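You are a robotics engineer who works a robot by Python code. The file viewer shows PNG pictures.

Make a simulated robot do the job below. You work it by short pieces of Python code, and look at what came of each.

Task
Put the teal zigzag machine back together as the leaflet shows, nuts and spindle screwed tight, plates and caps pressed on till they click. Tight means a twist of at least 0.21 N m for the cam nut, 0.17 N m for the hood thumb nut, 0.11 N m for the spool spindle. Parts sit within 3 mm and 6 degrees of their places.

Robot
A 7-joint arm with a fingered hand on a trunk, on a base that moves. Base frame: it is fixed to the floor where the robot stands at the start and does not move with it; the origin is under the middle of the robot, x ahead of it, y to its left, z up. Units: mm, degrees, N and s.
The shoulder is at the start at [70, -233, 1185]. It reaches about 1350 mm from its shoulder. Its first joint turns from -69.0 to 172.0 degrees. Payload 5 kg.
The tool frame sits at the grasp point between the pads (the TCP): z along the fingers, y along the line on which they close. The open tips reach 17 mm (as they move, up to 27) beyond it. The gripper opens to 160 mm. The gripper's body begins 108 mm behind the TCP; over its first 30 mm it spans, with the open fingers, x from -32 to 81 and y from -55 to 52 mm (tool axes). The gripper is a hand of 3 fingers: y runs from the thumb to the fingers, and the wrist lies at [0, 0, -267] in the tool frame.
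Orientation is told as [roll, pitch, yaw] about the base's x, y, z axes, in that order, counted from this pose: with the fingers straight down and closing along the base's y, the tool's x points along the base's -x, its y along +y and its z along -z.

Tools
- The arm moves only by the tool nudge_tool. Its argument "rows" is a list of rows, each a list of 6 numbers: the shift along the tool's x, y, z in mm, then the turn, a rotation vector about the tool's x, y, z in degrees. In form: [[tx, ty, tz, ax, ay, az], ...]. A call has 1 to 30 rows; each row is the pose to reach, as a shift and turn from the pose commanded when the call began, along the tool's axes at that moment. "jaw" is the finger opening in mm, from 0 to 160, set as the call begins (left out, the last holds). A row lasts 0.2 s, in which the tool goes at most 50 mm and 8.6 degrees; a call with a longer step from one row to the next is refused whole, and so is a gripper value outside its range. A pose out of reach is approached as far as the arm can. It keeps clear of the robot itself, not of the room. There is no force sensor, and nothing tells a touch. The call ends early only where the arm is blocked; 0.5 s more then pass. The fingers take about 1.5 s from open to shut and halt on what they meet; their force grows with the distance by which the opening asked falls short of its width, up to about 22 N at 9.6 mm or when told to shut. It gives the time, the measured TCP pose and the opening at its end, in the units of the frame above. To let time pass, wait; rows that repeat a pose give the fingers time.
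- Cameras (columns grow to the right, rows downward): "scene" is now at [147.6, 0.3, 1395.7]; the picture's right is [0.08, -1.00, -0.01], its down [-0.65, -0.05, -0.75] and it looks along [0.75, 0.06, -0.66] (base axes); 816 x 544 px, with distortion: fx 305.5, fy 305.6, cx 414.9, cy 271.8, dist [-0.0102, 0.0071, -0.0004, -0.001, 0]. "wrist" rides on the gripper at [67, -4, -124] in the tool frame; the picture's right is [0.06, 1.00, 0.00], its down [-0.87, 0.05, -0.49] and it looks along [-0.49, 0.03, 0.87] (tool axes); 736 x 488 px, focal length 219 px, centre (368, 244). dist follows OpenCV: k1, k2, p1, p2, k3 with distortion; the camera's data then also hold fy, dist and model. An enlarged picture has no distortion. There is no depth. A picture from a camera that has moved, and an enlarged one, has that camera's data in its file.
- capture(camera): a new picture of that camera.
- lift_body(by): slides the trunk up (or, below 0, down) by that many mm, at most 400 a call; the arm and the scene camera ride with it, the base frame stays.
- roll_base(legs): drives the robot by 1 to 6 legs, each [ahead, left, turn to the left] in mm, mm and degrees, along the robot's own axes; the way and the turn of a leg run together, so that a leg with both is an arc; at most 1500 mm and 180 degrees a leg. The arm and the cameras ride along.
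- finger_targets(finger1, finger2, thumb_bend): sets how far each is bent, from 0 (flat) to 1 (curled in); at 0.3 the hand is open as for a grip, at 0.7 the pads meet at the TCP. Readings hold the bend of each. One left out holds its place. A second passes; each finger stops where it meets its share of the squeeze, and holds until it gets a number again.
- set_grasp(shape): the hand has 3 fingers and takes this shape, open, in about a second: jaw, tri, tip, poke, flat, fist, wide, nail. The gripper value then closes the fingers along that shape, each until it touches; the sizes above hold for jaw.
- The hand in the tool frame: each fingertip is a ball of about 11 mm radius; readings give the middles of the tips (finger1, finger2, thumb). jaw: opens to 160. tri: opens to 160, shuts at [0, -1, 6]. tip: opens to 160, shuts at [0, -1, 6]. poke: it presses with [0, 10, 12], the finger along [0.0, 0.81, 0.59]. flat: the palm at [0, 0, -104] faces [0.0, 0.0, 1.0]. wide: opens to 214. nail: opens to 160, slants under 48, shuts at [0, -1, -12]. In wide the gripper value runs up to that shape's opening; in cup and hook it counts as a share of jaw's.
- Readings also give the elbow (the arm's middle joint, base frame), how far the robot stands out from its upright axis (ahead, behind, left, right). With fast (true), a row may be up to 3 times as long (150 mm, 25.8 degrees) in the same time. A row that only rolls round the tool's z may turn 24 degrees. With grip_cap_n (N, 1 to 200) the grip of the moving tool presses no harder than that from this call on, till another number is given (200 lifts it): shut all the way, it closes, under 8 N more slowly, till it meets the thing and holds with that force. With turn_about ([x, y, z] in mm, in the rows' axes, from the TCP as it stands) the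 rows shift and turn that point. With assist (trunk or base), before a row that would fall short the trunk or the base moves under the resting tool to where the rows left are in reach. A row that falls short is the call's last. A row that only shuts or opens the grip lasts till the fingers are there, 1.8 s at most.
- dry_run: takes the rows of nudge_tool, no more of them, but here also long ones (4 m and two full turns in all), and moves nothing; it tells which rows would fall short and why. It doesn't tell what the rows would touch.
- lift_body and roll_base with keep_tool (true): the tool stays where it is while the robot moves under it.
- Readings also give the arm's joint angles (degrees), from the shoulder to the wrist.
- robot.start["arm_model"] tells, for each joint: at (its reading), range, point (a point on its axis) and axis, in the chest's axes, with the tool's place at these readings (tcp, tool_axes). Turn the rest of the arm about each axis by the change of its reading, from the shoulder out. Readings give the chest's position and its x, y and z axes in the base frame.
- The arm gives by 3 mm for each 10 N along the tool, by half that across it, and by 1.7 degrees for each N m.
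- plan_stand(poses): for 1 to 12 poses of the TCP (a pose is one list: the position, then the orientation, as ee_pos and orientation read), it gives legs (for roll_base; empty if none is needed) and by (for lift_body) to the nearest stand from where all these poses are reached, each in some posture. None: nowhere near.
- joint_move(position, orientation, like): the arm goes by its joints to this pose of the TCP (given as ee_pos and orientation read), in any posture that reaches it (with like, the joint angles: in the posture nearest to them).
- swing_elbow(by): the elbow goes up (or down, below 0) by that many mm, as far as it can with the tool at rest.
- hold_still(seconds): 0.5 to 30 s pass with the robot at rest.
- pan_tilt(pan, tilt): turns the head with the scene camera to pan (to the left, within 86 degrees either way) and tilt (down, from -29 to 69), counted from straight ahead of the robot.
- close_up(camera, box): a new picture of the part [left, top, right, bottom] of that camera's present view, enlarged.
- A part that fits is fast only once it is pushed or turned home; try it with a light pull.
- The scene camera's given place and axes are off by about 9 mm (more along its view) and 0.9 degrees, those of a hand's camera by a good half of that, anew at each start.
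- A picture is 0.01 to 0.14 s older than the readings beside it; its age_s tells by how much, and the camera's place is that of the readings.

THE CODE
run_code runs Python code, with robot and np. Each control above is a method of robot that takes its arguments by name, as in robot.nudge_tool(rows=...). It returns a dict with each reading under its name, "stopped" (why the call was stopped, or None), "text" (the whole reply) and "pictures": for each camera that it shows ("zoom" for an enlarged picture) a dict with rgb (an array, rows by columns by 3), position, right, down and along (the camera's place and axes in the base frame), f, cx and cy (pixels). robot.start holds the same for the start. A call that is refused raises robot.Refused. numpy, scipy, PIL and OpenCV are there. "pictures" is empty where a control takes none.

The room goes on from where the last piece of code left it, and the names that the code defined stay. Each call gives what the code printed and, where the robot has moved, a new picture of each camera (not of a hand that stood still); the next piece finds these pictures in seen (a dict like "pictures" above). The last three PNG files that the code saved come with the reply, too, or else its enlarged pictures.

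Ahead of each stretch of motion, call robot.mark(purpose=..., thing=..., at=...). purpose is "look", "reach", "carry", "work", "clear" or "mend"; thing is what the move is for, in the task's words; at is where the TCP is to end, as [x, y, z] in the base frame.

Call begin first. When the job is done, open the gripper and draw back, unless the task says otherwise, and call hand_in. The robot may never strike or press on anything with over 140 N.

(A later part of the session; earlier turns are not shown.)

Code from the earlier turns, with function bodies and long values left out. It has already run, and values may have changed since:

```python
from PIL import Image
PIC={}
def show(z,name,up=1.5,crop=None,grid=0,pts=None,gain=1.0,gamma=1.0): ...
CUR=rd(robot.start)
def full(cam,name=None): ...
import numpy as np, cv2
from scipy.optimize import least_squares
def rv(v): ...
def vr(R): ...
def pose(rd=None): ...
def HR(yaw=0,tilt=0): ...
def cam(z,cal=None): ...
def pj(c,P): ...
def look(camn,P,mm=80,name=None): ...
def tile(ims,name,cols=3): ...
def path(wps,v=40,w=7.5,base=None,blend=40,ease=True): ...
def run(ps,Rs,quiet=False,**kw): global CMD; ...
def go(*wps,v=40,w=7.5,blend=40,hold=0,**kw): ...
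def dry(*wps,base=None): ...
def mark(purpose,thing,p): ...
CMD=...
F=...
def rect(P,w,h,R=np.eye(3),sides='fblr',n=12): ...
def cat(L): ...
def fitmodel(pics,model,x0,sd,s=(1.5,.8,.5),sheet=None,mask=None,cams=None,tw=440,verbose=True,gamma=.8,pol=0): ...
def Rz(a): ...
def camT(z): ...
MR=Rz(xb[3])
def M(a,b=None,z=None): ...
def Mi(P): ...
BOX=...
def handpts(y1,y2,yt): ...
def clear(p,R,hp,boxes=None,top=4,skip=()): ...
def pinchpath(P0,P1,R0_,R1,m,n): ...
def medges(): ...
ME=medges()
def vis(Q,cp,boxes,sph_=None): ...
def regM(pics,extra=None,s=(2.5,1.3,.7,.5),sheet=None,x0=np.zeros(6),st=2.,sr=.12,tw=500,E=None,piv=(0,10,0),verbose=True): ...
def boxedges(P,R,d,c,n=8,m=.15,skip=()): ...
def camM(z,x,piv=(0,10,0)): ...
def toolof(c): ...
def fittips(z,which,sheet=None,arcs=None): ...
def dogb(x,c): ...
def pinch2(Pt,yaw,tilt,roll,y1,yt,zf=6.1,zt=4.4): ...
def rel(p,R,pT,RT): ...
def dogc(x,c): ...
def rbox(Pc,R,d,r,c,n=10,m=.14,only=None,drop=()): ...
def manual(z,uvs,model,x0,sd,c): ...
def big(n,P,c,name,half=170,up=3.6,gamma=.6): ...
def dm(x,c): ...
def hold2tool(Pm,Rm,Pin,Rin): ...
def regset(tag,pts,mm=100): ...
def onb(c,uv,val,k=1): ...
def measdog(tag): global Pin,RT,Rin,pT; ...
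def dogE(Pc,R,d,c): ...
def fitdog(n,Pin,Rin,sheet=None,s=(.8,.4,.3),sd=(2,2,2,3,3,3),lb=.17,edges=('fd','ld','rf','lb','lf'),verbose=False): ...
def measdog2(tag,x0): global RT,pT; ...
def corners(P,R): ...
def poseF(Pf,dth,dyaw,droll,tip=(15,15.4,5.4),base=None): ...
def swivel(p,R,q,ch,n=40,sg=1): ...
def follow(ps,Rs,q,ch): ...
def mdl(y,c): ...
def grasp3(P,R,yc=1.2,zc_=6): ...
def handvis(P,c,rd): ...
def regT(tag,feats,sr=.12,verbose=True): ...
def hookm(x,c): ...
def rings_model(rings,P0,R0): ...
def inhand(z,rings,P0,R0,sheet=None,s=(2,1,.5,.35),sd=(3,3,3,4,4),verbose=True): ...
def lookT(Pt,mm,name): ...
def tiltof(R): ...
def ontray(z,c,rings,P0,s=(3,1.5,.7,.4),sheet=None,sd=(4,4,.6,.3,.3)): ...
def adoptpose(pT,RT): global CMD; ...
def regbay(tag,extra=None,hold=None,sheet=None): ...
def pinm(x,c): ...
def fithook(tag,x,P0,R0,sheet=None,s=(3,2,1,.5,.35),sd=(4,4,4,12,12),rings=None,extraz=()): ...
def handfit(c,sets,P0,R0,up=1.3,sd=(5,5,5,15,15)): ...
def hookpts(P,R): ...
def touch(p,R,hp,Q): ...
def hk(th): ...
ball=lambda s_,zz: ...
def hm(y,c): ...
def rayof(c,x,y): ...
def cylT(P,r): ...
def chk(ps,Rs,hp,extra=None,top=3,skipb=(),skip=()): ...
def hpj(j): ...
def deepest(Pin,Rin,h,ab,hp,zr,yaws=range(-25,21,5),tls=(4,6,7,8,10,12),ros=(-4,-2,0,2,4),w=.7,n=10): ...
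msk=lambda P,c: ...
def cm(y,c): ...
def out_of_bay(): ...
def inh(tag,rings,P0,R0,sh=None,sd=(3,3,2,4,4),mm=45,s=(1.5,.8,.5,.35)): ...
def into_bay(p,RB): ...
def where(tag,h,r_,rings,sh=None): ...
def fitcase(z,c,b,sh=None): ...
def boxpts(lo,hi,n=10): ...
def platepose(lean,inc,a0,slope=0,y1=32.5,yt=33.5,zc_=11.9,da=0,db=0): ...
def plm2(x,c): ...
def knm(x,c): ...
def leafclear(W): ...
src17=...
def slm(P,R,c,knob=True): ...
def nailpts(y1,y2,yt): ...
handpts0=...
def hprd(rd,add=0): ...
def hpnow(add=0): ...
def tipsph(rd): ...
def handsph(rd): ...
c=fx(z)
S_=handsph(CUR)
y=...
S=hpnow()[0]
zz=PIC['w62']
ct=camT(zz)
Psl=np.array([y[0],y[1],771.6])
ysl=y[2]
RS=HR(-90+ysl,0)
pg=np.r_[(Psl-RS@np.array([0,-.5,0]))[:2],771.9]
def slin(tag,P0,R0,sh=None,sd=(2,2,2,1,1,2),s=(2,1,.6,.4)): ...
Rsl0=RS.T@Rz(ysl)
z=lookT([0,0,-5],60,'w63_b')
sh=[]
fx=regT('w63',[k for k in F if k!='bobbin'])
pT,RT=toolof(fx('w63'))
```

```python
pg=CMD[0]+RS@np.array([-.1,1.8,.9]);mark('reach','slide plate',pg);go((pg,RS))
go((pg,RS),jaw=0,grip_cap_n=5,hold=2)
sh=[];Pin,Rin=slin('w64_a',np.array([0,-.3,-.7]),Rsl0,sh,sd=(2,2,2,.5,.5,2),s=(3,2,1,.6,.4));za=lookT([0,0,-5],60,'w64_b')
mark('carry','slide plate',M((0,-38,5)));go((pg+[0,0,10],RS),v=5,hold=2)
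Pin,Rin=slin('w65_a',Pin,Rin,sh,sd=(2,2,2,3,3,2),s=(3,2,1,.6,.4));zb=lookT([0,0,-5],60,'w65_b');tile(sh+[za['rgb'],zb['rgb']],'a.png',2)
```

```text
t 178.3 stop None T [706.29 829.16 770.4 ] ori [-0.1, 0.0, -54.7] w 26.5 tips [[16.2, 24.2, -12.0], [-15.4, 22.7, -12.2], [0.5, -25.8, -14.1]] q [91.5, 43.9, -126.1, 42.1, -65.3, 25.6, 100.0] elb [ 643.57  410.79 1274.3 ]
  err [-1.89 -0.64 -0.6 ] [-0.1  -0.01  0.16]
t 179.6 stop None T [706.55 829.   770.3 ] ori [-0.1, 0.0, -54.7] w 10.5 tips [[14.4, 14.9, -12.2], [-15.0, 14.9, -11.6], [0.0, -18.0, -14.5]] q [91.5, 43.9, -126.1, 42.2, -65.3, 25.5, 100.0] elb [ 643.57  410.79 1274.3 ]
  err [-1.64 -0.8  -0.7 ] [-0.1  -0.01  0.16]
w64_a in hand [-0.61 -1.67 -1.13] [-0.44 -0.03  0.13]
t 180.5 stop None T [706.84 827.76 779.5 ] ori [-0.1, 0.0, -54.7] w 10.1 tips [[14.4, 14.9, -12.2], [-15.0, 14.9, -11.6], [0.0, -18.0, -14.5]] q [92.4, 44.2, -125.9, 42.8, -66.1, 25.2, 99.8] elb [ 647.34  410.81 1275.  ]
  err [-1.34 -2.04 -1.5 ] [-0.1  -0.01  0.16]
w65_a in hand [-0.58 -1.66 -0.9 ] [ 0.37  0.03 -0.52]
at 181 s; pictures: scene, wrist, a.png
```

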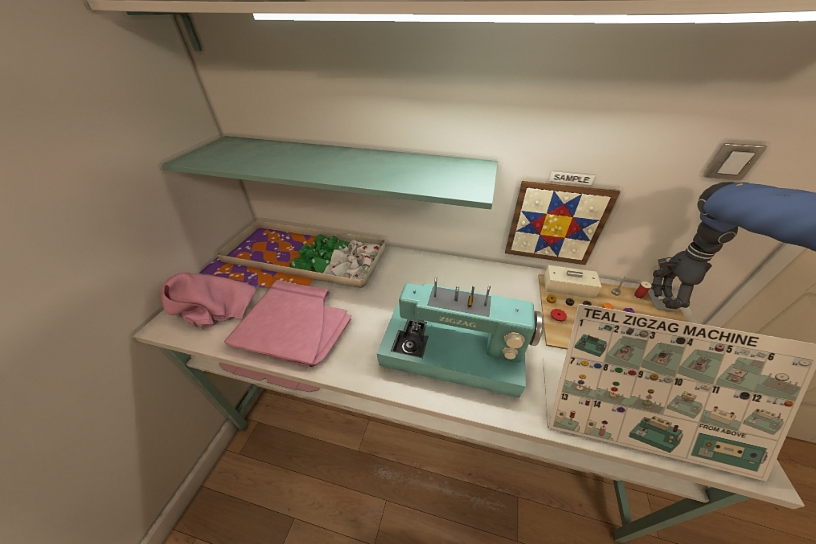

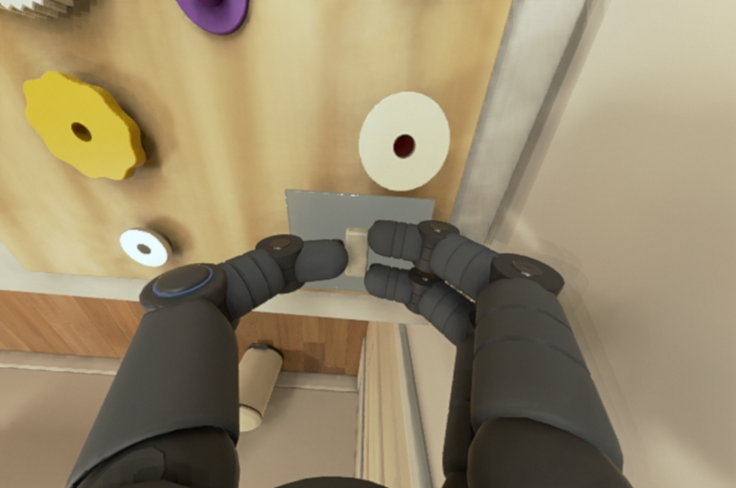

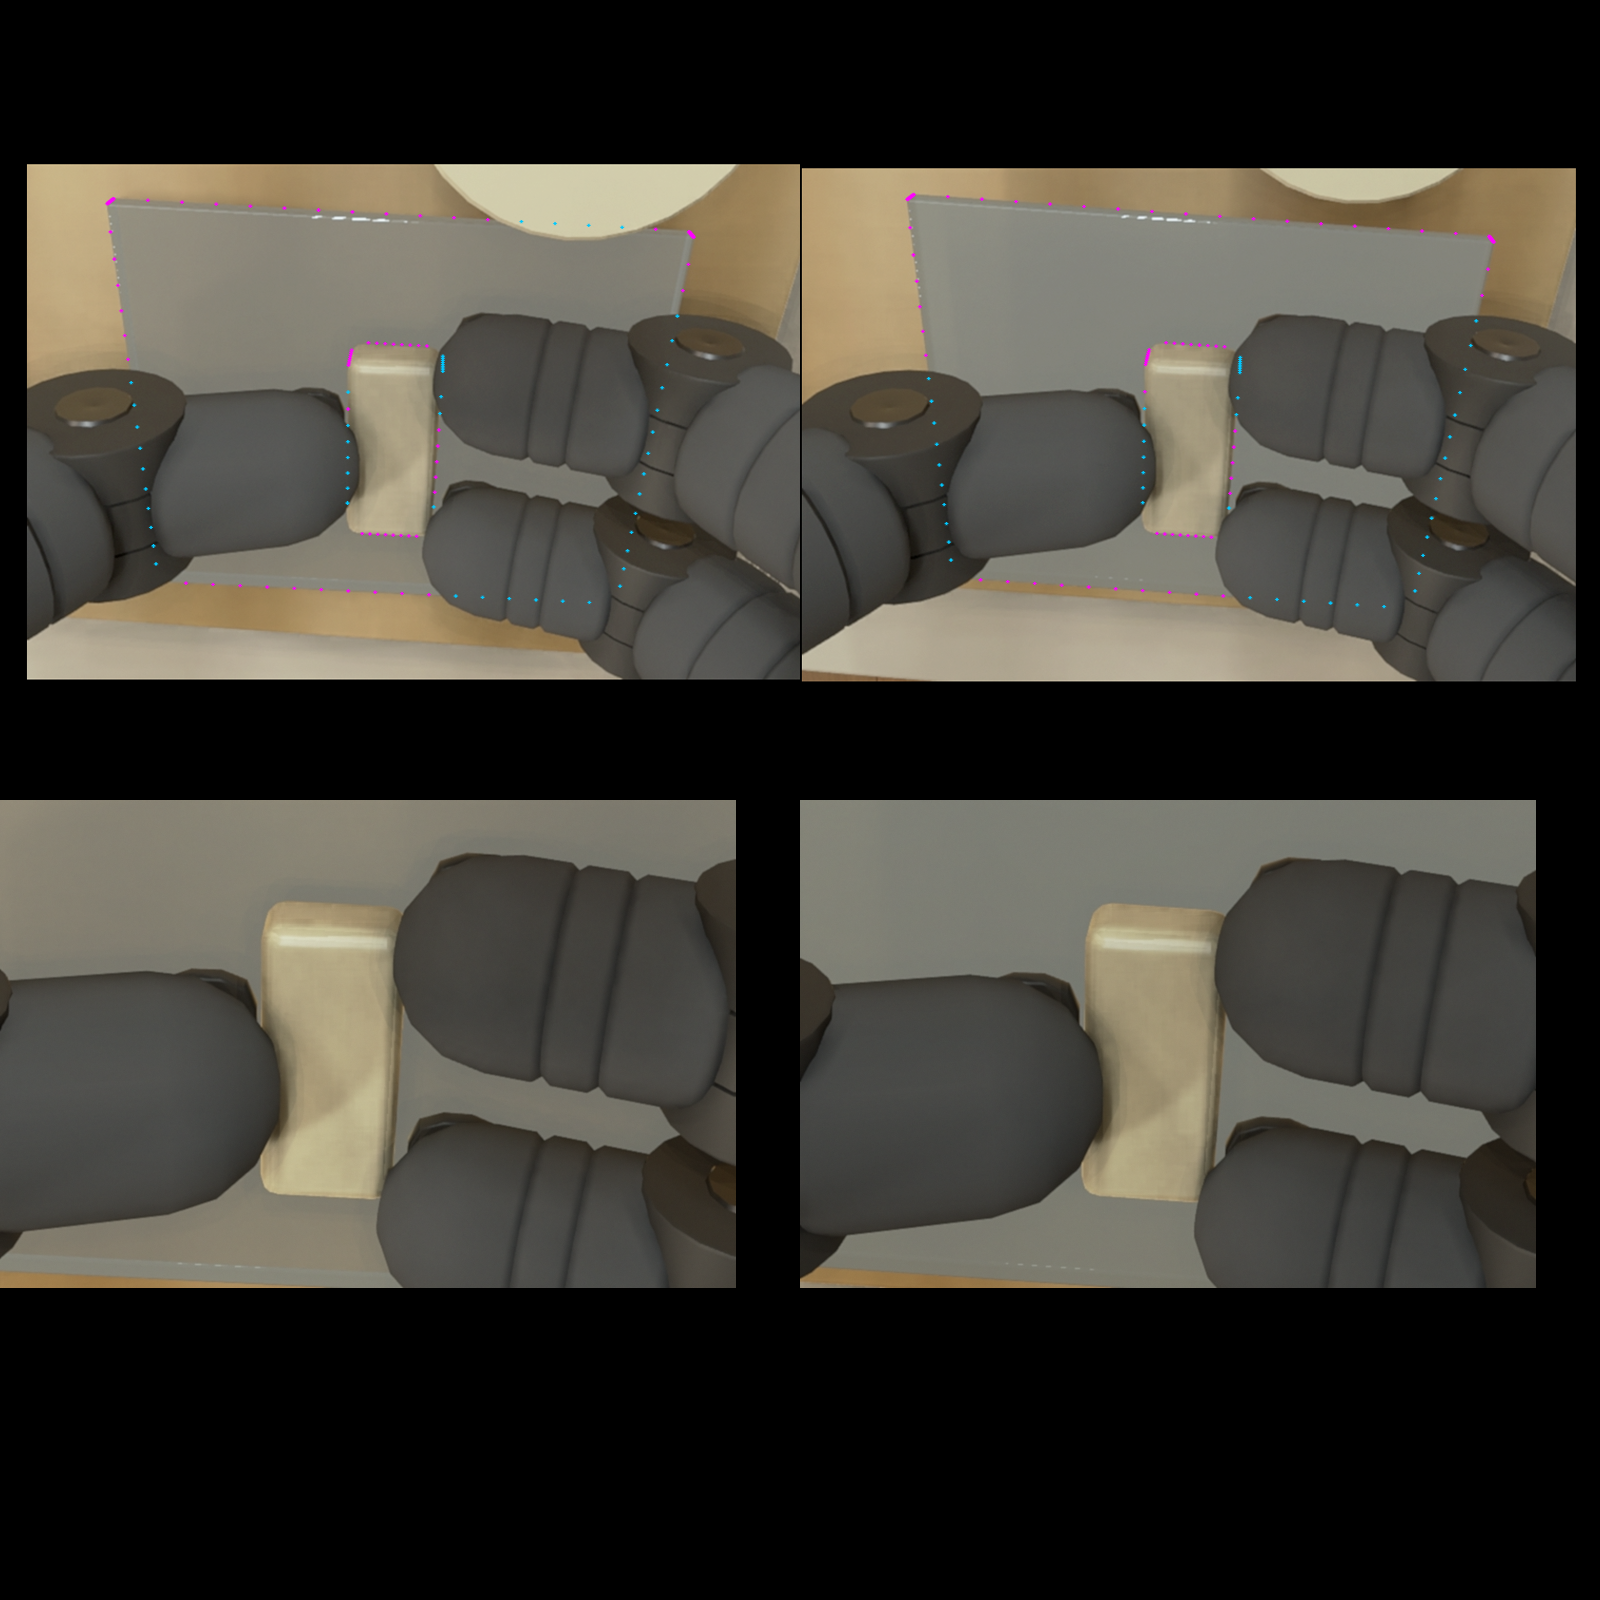

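```python
def slpose(lean,dz=0,da=0,db=0,Pin_=None,Rin_=None):
    "front bottom edge on the ledge"
    Pi_=Pin if Pin_ is None else Pin_;Ri_=Rin if Rin_ is None else Rin_
    Rm=rv([lean,0,0])@Rz(90);E=np.array([da,-71.4+3*np.sin(np.radians(lean))+.35+db,-3.05+dz]);Pm=E+Rm@np.array([35,0,3])
    return hold2tool(Pm,Rm,Pi_,Ri_)
hp=hpnow(3)
for lean in(8,10,11,12,14):
    p,R=slpose(lean);print(lean,Mi(p),vr(HR(1,lean).T@R),clear(p,R,hp))
p,R=slpose(11.5,dz=14)
wps=[(pg+[0,-3,90],RS),(np.array([620,740,980]),HR(-75,0)),(np.array([440,630,1060]),HR(-45,0)),(np.array([270,560,1080]),HR(-25,3)),(M((60,-75,250)),HR(-5,8)),(M((2,-95,160)),R),(p+[0,-35,60],R),(p+[0,-8,20],R),(p,R)]
ps,Rs=path(wps,40,7,blend=25)
g=np.array([[a,b,-1.5] for a in np.linspace(-35,35,6) for b in np.linspace(-42,42,7)])@Rin.T+Pin
hpp=(np.vstack([hp[0],np.c_[g,np.full(len(g),2)]]),np.r_[hp[1],['plate']*len(g)])
print(len(ps),chk(ps,Rs,hpp,top=7));r=dry(*wps)
Image.fromarray(np.zeros((8,8,3),np.uint8)).save('a.png')
```

```text
8 [ -1.65 -36.85   3.8 ] [ 0.37 -0.03 -0.51] [(-3.0, 'palm', 'arm'), (7.0, 'f1d', 'bedL'), (7.7, 'f1m', 'bedL'), (7.8, 'thp', 'arm')]
10 [ -1.65 -37.     4.98] [ 0.37 -0.03 -0.51] [(1.6, 'palm', 'arm'), (7.6, 'f1d', 'bedL'), (8.2, 'f1m', 'bedL'), (10.7, 'thp', 'arm')]
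11 [ -1.65 -37.1    5.56] [ 0.37 -0.03 -0.51] [(3.9, 'palm', 'arm'), (7.8, 'f1d', 'bedL'), (8.5, 'f1m', 'bedL'), (11.3, 'f1tip', 'bedF')]
12 [ -1.65 -37.2    6.14] [ 0.37 -0.03 -0.51] [(6.2, 'palm', 'arm'), (8.1, 'f1d', 'bedL'), (8.7, 'f1m', 'bedL'), (11.3, 'f1tip', 'bedF')]
14 [ -1.65 -37.44   7.3 ] [ 0.37 -0.03 -0.51] [(8.6, 'f1d', 'bedL'), (9.2, 'f1m', 'bedL'), (10.9, 'palm', 'arm'), (11.3, 'f1tip', 'bedF')]
32 [(8.6, 'plate', 'head', 30), (9.2, 'palm', 'arm', 32), (10.4, 'plate', 'bedF', 32), (13.3, 'plate', 'spool', 2), (24.4, 'f2tip', 'tray', 1), (26.3, 'f2m', 'wall', 1), (51.9, 'plate', 'postR', 20)]
every row is in reach
fingertips at the last pose, as now bent (base frame): [[323.0, 248.0, 850.0], [347.0, 264.0, 856.0], [352.0, 229.0, 855.0]]
at 181 s; pictures: scene, wrist, a.png
```

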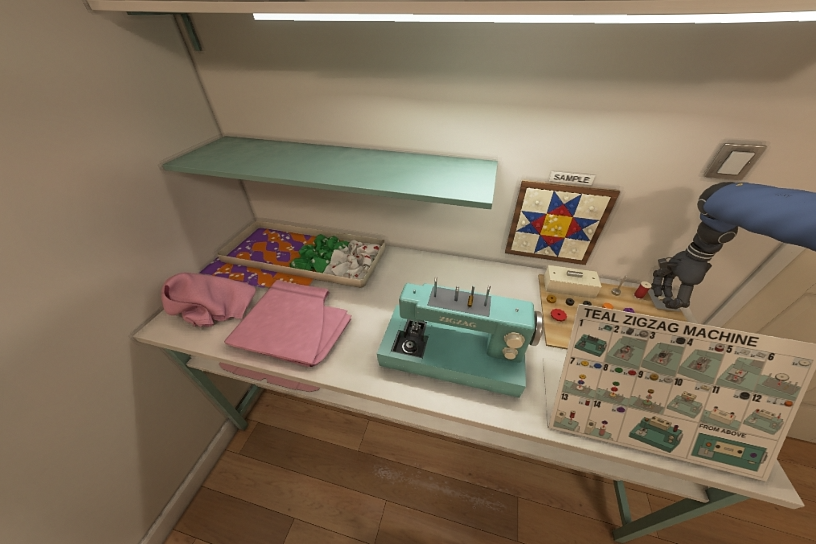

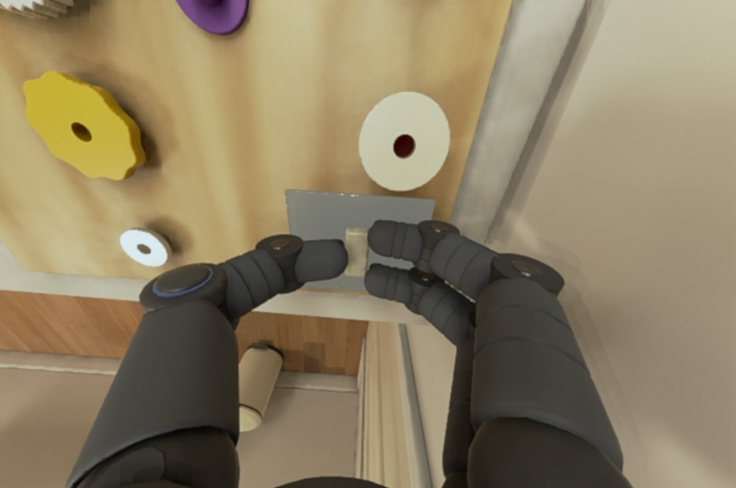

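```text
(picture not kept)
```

```python
wps[5]=(M((2,-100,160)),R);wps[6]=(p+[0,-45,60],R)
ps,Rs=path(wps,38,7,blend=25);print(chk(ps,Rs,hpp,top=3))
mark('carry','slide plate',p);run(ps,Rs)
def slwhere(tag,sh=None):
    p_,R_=pose();q=Mi(p_+R_@Pin)
    zs=[full('wrist',tag)]+[look('wrist',M(P),95,f'{tag}_r{i}') for i,P in enumerate([(-42,-75,0),(42,-75,0),(0,35,-3)])]
    Pi_,Ri_=slin(tag+'_a',Pin,Rin,sh,sd=(1,1,.5,1,1,1),s=(1,.6,.4))
    hull=Mi(p_+(np.array([[a,b,-1.5] for a in np.linspace(-34,34,12) for b in np.linspace(-41,41,14)])@Ri_.T+Pi_)@R_.T)
    Z=zs;C=[cam(z) for z in Z];P,Tn=ME;piv=np.array([0,10,0.]);S=np.vstack([handsph(CUR),np.c_[hull,np.full(len(hull),3.5)]])
    for z,c in zip(Z,C):
        ok=vis(P,Mi(c['position']),BOX,S);uv=pj(c,M(P));h,w=z['rgb'].shape[:2];c['ok']=ok&(uv[:,0]>5)&(uv[:,0]<w-5)&(uv[:,1]>5)&(uv[:,1]<h-5)
    x=fitmodel(Z,lambda x,c:[(M((P[c['ok']]-piv)@rv(x[3:]).T+piv+x[:3]),Tn[c['ok']]@MR.T)],np.zeros(6),[3]*3+[.2]*3,s=(3,1.5,.8,.5,.4),cams=C,sheet=sh,tw=400)
    pT,RT=toolof(camM(tag,x));Rw=RT@Ri_;Pw=pT+RT@Pi_
    cs=np.array([Mi(Pw+Rw@np.array([a,b,-3])) for a,b in((-35,42.1),(-35,-42.1),(35,42.1),(35,-42.1))]);print('bottom corners',cs.round(2).tolist(),'tcp',Mi(pT),clear(pT,RT,hpnow(),top=2))
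    return x,pT,RT,Pi_,Ri_,cs
sh=[];x66,pT,RT,Pi_,Ri_,cs=slwhere('w66',sh);tile([cv2.resize(i,(500,500)) for i in sh],'a.png',3)
```

```text
[(9.2, 'palm', 'arm', 34), (10.4, 'plate', 'bedF', 34), (11.5, 'plate', 'head', 32)]
t 189.0 stop None T [-30.94 424.33 841.  ] ori [-0.4, -11.3, 33.2] w 9.8 tips [[14.4, 14.9, -12.2], [-14.7, 12.9, -12.2], [0.0, -18.0, -14.5]] q [107.9, 7.1, -122.0, 117.3, -61.1, -7.2, 114.6] elb [ 300.82  468.55 1437.5 ]
  err [-2.76  0.72 -0.21] [-0.23  0.07  0.09]
w66_a in hand [-0.95 -1.7  -0.67] [-0.3  -1.97 -2.49]
fit [ 0.39  0.9   0.61  0.17 -0.06 -0.17] inl ['82/89', '28/39', '30/36', '14/15']
bottom corners [[-44.35, -67.73, 9.94], [39.8, -70.61, 10.19], [-42.06, 0.42, 25.76], [42.09, -2.46, 26.01]] tcp [ -2.85 -36.6   20.05] [(7.9, 'palm', 'arm'), (9.1, 'thp', 'arm')]
at 189 s; pictures: scene, wrist, a.png
```

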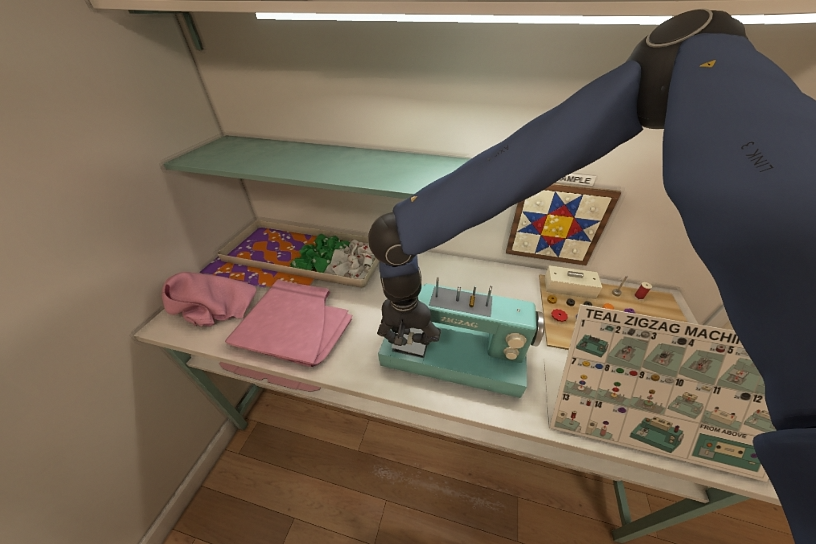

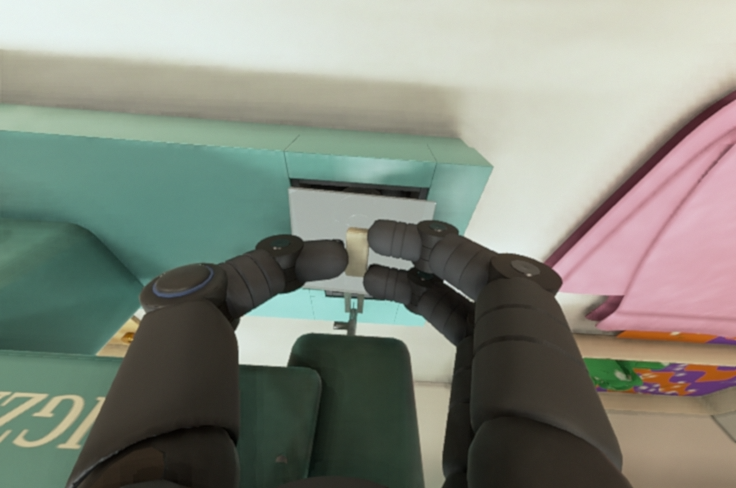

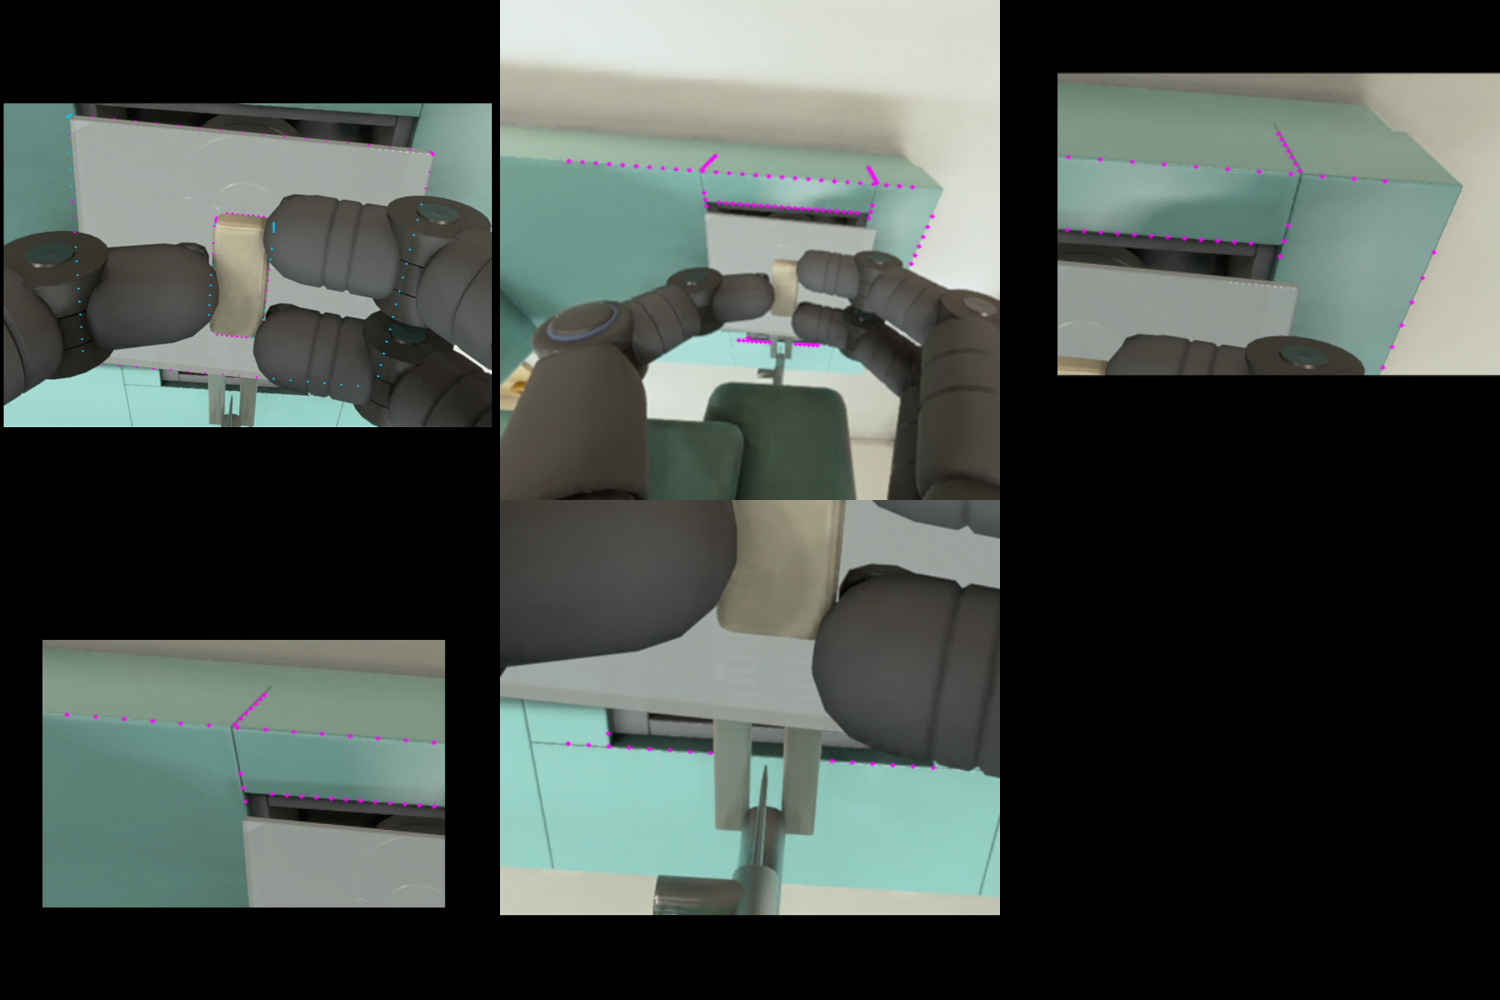

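```python
Pin,Rin=Pi_,Ri_;sh=[]
Pin,Rin=slin('w66_a',Pin,Rin,sh,sd=(2,2,.7,2,2,2),s=(2,1.2,.7,.4));Pin,Rin=slin('w66_a',Pin,Rin,sh,sd=(2,2,.7,2,2,2),s=(1,.6,.4))
z=PIC['w66_a'];c=camT(z);show(z,'a.png',2.2,pts=[pj(c,cat(slm(Pin,Rin,c))[0])])
```

```text
w66_a in hand [-1.7  -1.42  0.53] [ 1.81 -2.95 -0.99]
w66_a in hand [-1.59 -1.37  0.35] [ 1.96 -2.65 -0.95]
at 189 s; pictures: a.png
```

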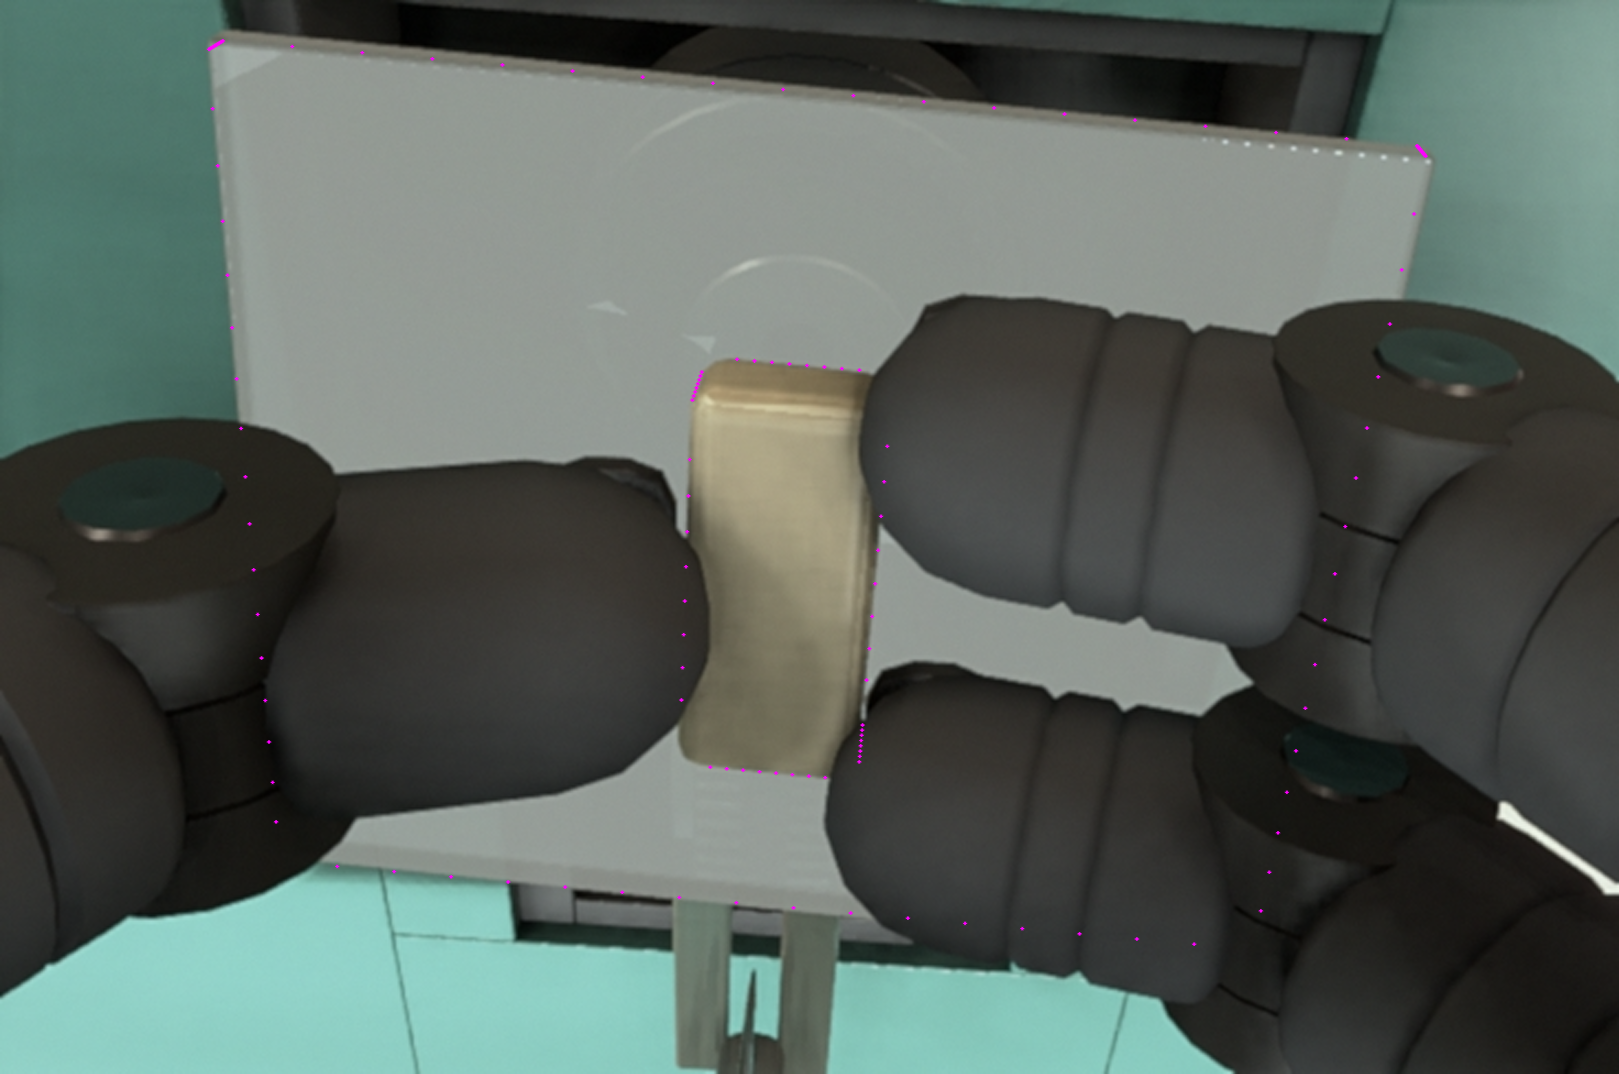

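```python
src18='''
def linefit(c,pts,lines,P0,R0,up,sd=(3,3,3,4,4,4),ex=None):
    "pts: [(X,(x,y))], lines: [(A,B,[(x,y)..])] in the part's frame"
    f=lambda q:(np.array(q,float)+.5)/up-.5
    def res(y):
        P=P0+R0@y[:3];R=R0@rv(y[3:6]);W=lambda X:pj(c,P+R@np.array(X,float))[0];o=[]
        for X,q in pts: o+=list(W(X)-f(q))
        for A,B,qs in lines:
            a,b=W(A),W(B);t=(b-a)/np.linalg.norm(b-a)
            for q in qs: e=f(q)-a;o.append(e[0]*t[1]-e[1]*t[0])
        return np.r_[np.array(o)*up/1.5,y/np.array(sd)]
    so=least_squares(res,np.zeros(6),loss='soft_l1');y=so.x;print('px',np.round(so.fun[:-6]*1.5).astype(int).tolist())
    return P0+R0@y[:3],R0@rv(y[3:])
'''
exec(src18);open('lib18.py','w').write(src18)
print(Rsl0.round(2))
for W_,D_ in((42.1,35),(42,34.8),(41.8,34.7)):
    pts=[((-D_,-W_,-3),(221,32)),((-D_,W_,-3),(1423,145)),((-D_,-W_,0),(208,46)),((-D_,W_,0),(1435,160))]
    lines=[((-D_,-W_,0),(D_,-W_,0),[(238,415)]),((-D_,W_,0),(D_,W_,0),[(1407,295)]),((D_,-W_,0),(D_,W_,0),[(322,863),(868,917)])]
    P_,R_=linefit(c,pts,lines,np.array([-.9,-1.7,-.6]),Rsl0@rv([0,-1,-2]),2.2);print(P_,vr(Rsl0.T@R_))
show(z,'a.png',2.2,pts=[pj(c,cat(slm(P_,R_,camT(z)))[0])])
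```

```text
[[-1. -0.  0.]
 [-0.  1.  0.]
 [ 0.  0. -1.]]
px [1, 2, 2, 2, -2, -2, 0, -1, 0, 3, 0, 0]
[-1.31 -1.26 -0.2 ] [ 2.22 -2.31 -1.22]
px [2, 3, 2, 2, -2, -2, 0, -1, 0, 3, 0, 0]
[-1.03 -1.24 -0.6 ] [ 2.27 -2.55 -1.2 ]
px [2, 2, 2, 2, -2, -2, 0, -1, 0, 3, 0, 0]
[-0.75 -1.23 -1.1 ] [ 2.24 -2.41 -1.21]
at 189 s; pictures: a.png
```

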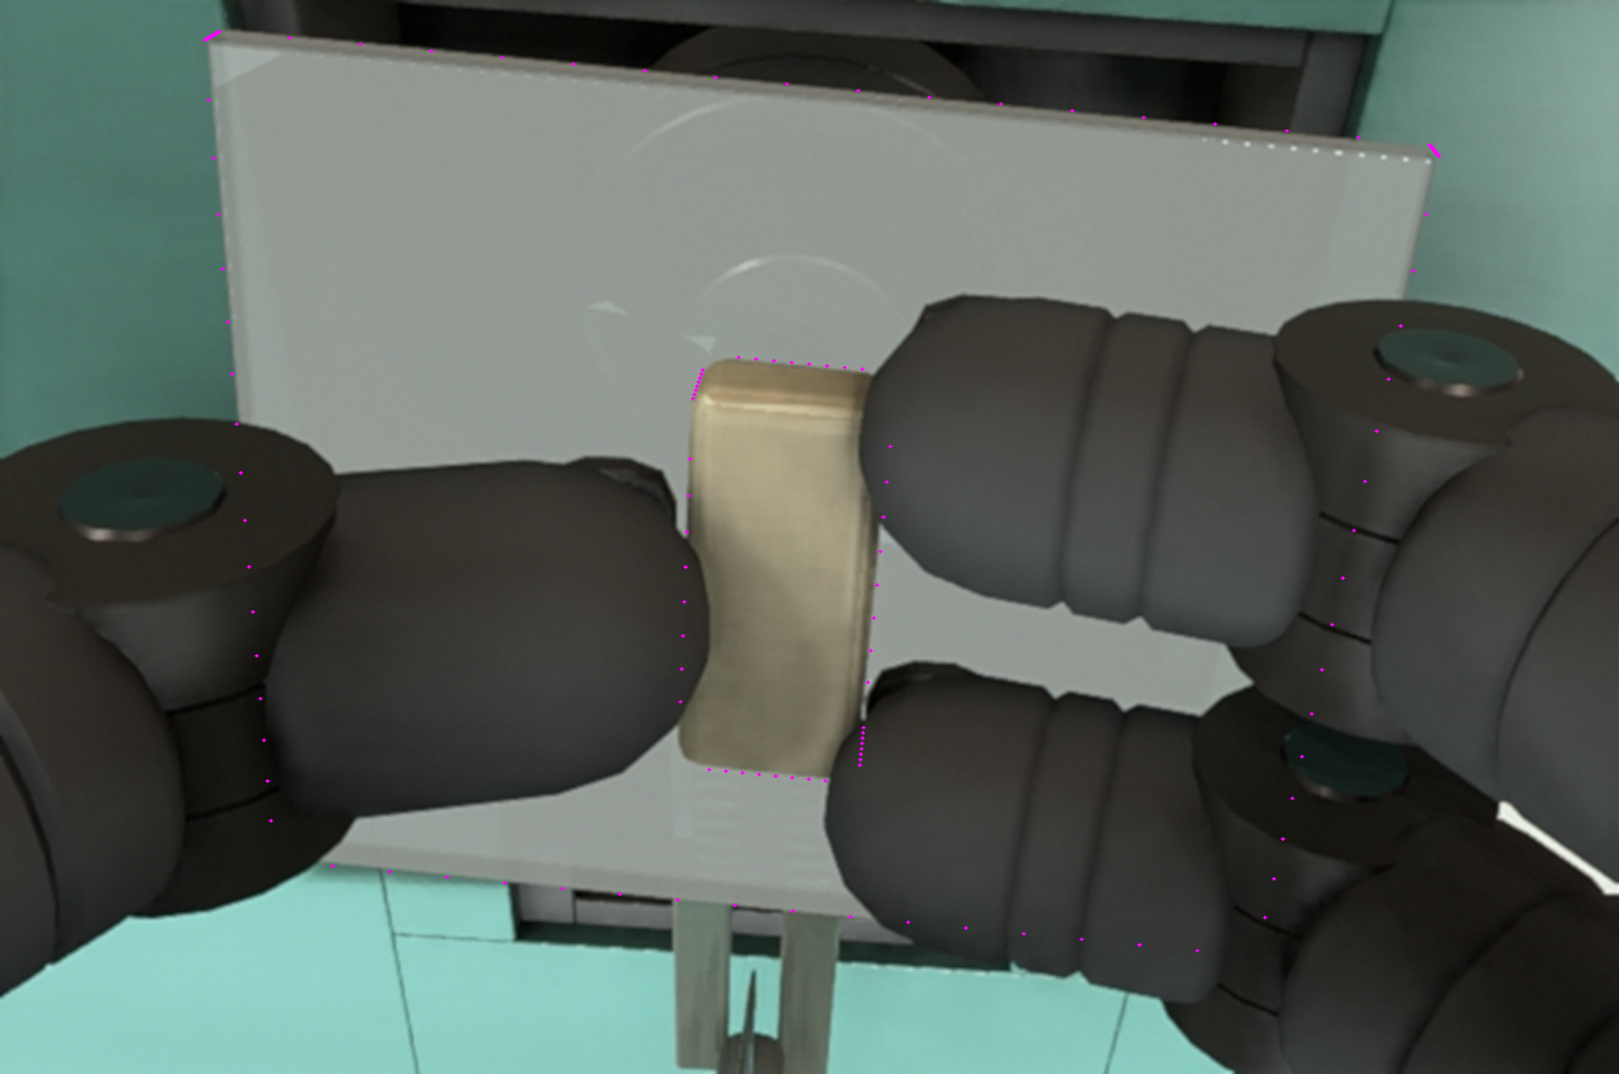

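```python
Pin,Rin=np.array([-1.05,-1.25,-.55]),Rsl0@rv([2.2,-2.4,-1.2]);adoptpose(pT,RT)
def corners_(pT,RT,Pi_,Ri_): return np.array([Mi(pT+RT@(Pi_+Ri_@np.array([a,b,-3]))) for a,b in((-34.8,42),(-34.8,-42),(34.8,42),(34.8,-42))]).round(2)
print(corners_(pT,RT,Pin,Rin).tolist())
for inc in(13,13.5,14): p,R=slpose(inc);print(inc,vr(HR(1,0).T@R),clear(p,R,hpnow(3),top=2))
p,R=slpose(13.5,dz=4.2,db=.3);print(corners_(p,R,Pin,Rin).tolist())
mark('carry','slide plate',p);go((p+[0,0,3],R),(p,R),v=4,blend=2)
def slwhere(tag,sh=None):
    p_,R_=pose()
    zs=[full('wrist',tag)]+[look('wrist',M(P),95,f'{tag}_r{i}') for i,P in enumerate([(-42,-75,0),(42,-75,0),(0,35,-3)])]
    hull=Mi(p_+(np.array([[a,b,-1.5] for a in np.linspace(-34,34,12) for b in np.linspace(-41,41,14)])@Rin.T+Pin)@R_.T)
    Z=zs;C=[cam(z) for z in Z];P,Tn=ME;piv=np.array([0,10,0.]);S=np.vstack([handsph(CUR),np.c_[hull,np.full(len(hull),3.5)]])
    for z,c in zip(Z,C):
        ok=vis(P,Mi(c['position']),BOX,S);uv=pj(c,M(P));h,w=z['rgb'].shape[:2];c['ok']=ok&(uv[:,0]>5)&(uv[:,0]<w-5)&(uv[:,1]>5)&(uv[:,1]<h-5)
    x=fitmodel(Z,lambda x,c:[(M((P[c['ok']]-piv)@rv(x[3:]).T+piv+x[:3]),Tn[c['ok']]@MR.T)],np.zeros(6),[3]*3+[.2]*3,s=(3,1.5,.8,.5,.4),cams=C,sheet=sh,tw=400)
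    pT,RT=toolof(camM(tag,x));print('bottom corners',corners_(pT,RT,Pin,Rin).tolist(),'tcp',Mi(pT),clear(pT,RT,hpnow(),top=2))
    z=lookT(Pin,125,tag+'_a');c=camT(z);cm=camM(z,x)
    show(z,'a.png',2.2,pts=[pj(c,np.vstack([cat(rect(Pin,69.6,84,Rin,n=16))[0],cat(rect(Pin-3*Rin[:,2],69.6,84,Rin,'l',n=16))[0]])),pj(cm,M(cat(rect([0,-35.7,0],85.1,71.4,n=16))[0]))])
    return x,pT,RT
x67,pT,RT=slwhere('w67')
```

```text
[[-44.07, -68.68, 11.24], [39.88, -68.93, 8.31], [-43.3, -0.99, 27.45], [40.65, -1.24, 24.52]]
13 [  2.33 -10.6   -0.94] [(3.9, 'palm', 'arm'), (8.0, 'f1d', 'bedL')]
13.5 [  2.33 -11.1   -0.93] [(5.1, 'palm', 'arm'), (8.2, 'f1d', 'bedL')]
14 [  2.33 -11.6   -0.92] [(6.3, 'palm', 'arm'), (8.3, 'f1d', 'bedL')]
[[-42.0, -69.86, 1.2], [42.0, -69.86, 1.2], [-42.0, -2.18, 17.44], [42.0, -2.18, 17.44]]
t 190.0 stop None T [-27.46 421.6  834.5 ] ori [-2.6, -11.5, 33.4] w 9.8 tips [[14.4, 14.9, -12.2], [-14.7, 12.9, -12.2], [0.0, -18.0, -14.5]] q [107.9, 5.4, -123.0, 116.7, -61.9, -6.7, 115.4] elb [ 283.66  466.42 1435.6 ]
  err [ 0.27 -1.51  1.7 ] [ 0.43 -0.13 -0.4 ]
fit [-0.18  1.49 -1.27  0.12 -0.1  -0.14] inl ['64/72', '21/23', '16/21', '20/25']
bottom corners [[-41.2, -71.5, 1.13], [42.8, -71.74, 0.91], [-40.96, -3.94, 17.84], [43.04, -4.17, 17.62]] tcp [ -0.28 -39.49  11.49] [(8.4, 'palm', 'arm'), (13.1, 'f1d', 'bedL')]
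at 190 s; pictures: scene, wrist, a.png
```

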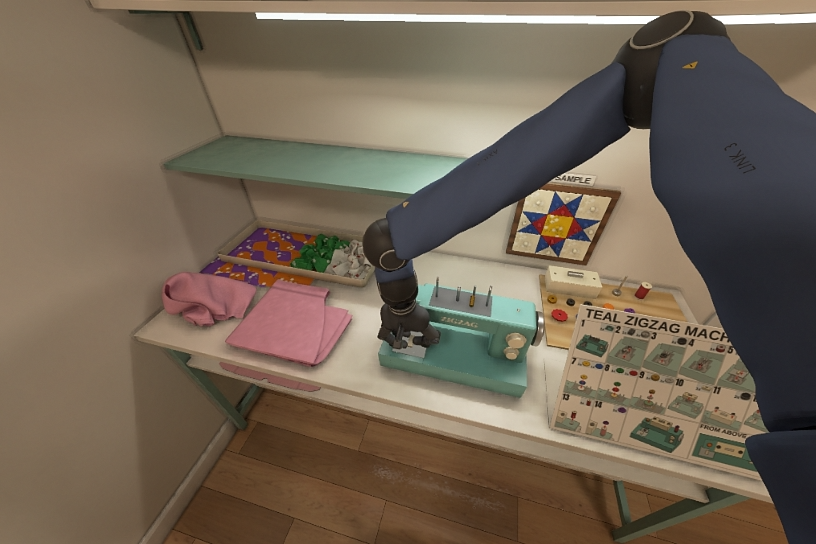

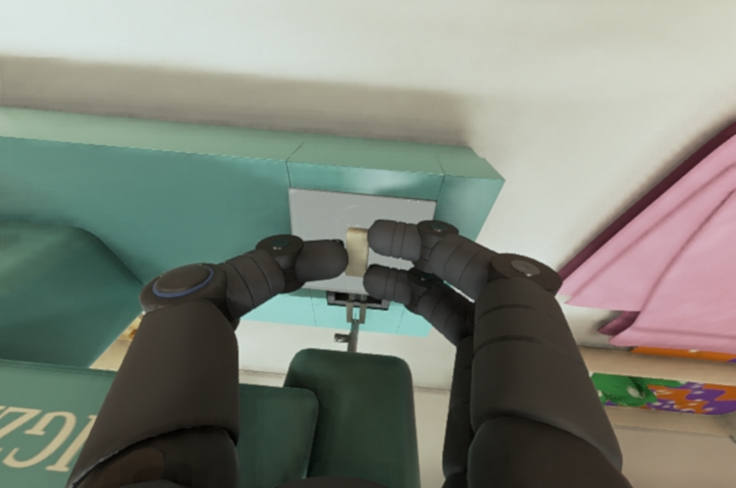

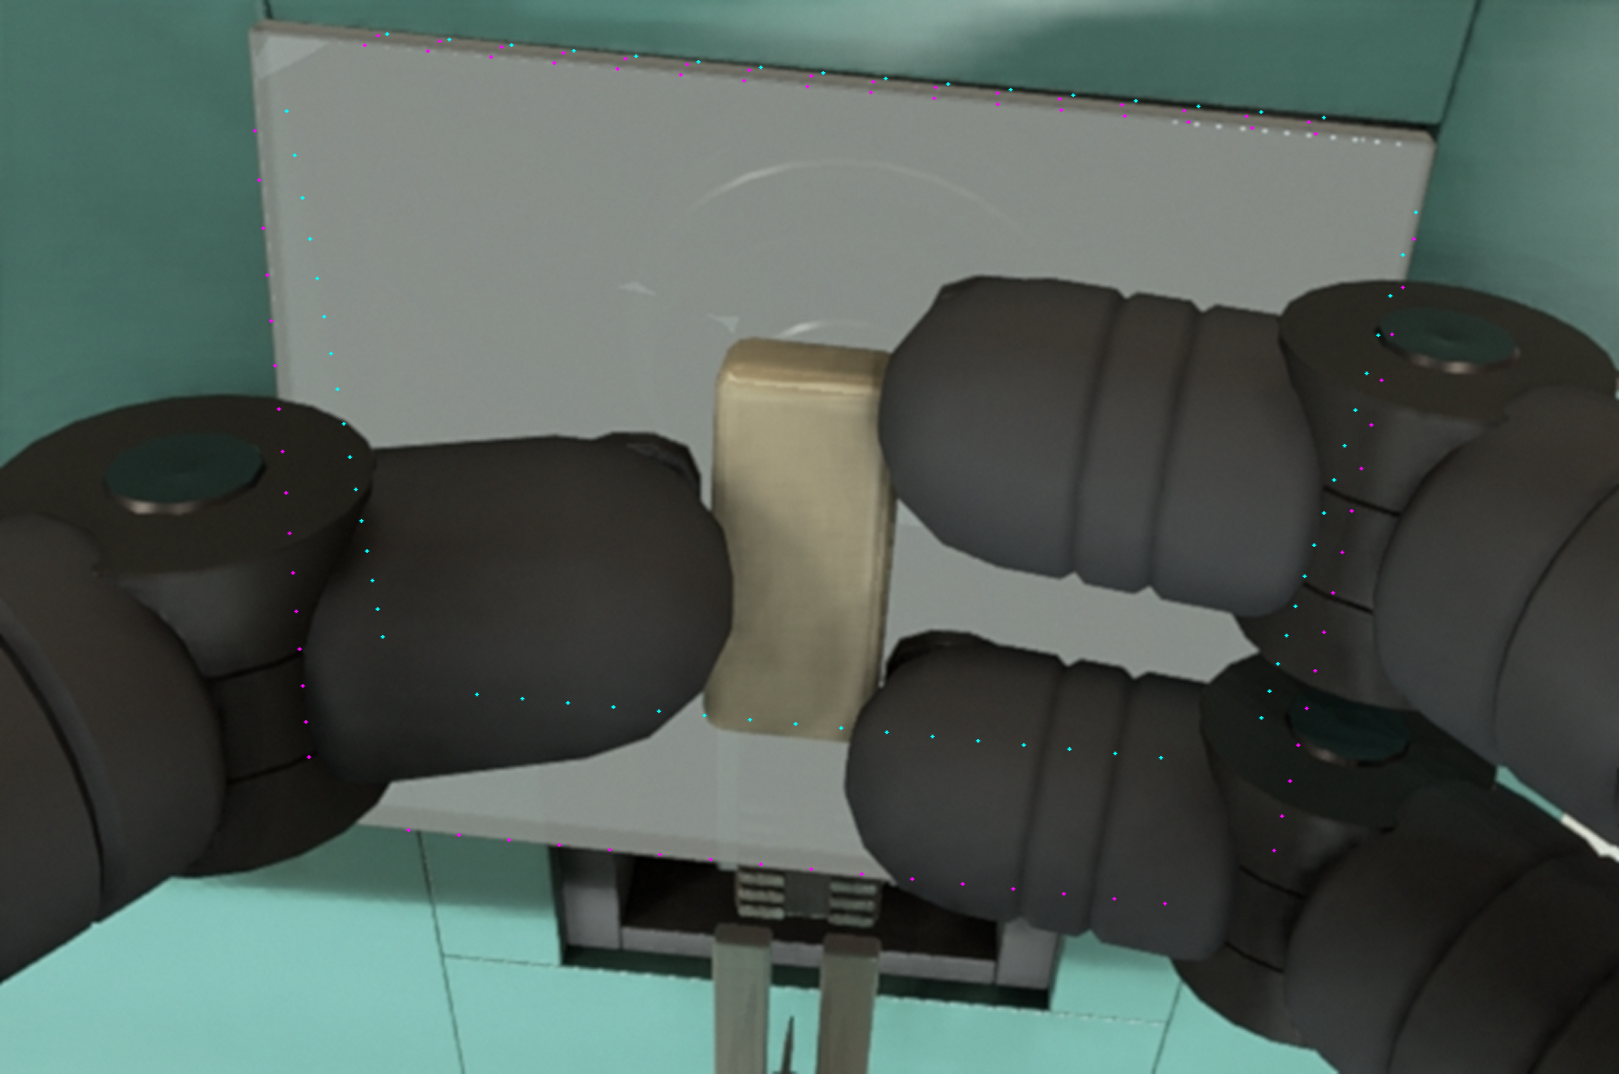

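```python
adoptpose(pT,RT);R=MR@rv([0,0,.17])@MR.T@RT;p1=pT+MR@np.array([-.75,1.6,0]);p=p1+[0,0,-3.6]
mark('carry','slide plate',p);go((p1,R),(p1+[0,0,-.1],R),(p,R),v=1.5,blend=0)
x68,pT,RT=slwhere('w68')
```

```text
t 191.5 stop None T [-28.73 422.97 829.5 ] ori [-2.5, -11.6, 33.9] w 8.3 tips [[15.1, 13.1, -12.4], [-14.4, 12.6, -11.4], [0.5, -18.2, -12.2]] q [107.5, 5.4, -123.2, 116.3, -61.7, -7.0, 114.7] elb [ 284.14  464.72 1430.8 ]
  err [-1.18  0.09  0.25] [ 0.14 -0.18  0.11]
fit [ 0.06  0.6   0.06  0.25  0.11 -0.05] inl ['75/85', '15/23', '15/22', '34/38']
bottom corners [[-41.75, -69.85, -2.93], [42.25, -69.7, -2.79], [-41.9, -2.21, 13.45], [42.1, -2.06, 13.6]] tcp [ -1.03 -37.6    7.45] [(5.0, 'palm', 'arm'), (9.2, 'f1d', 'bedL')]
at 191 s; pictures: scene, wrist, a.png
```

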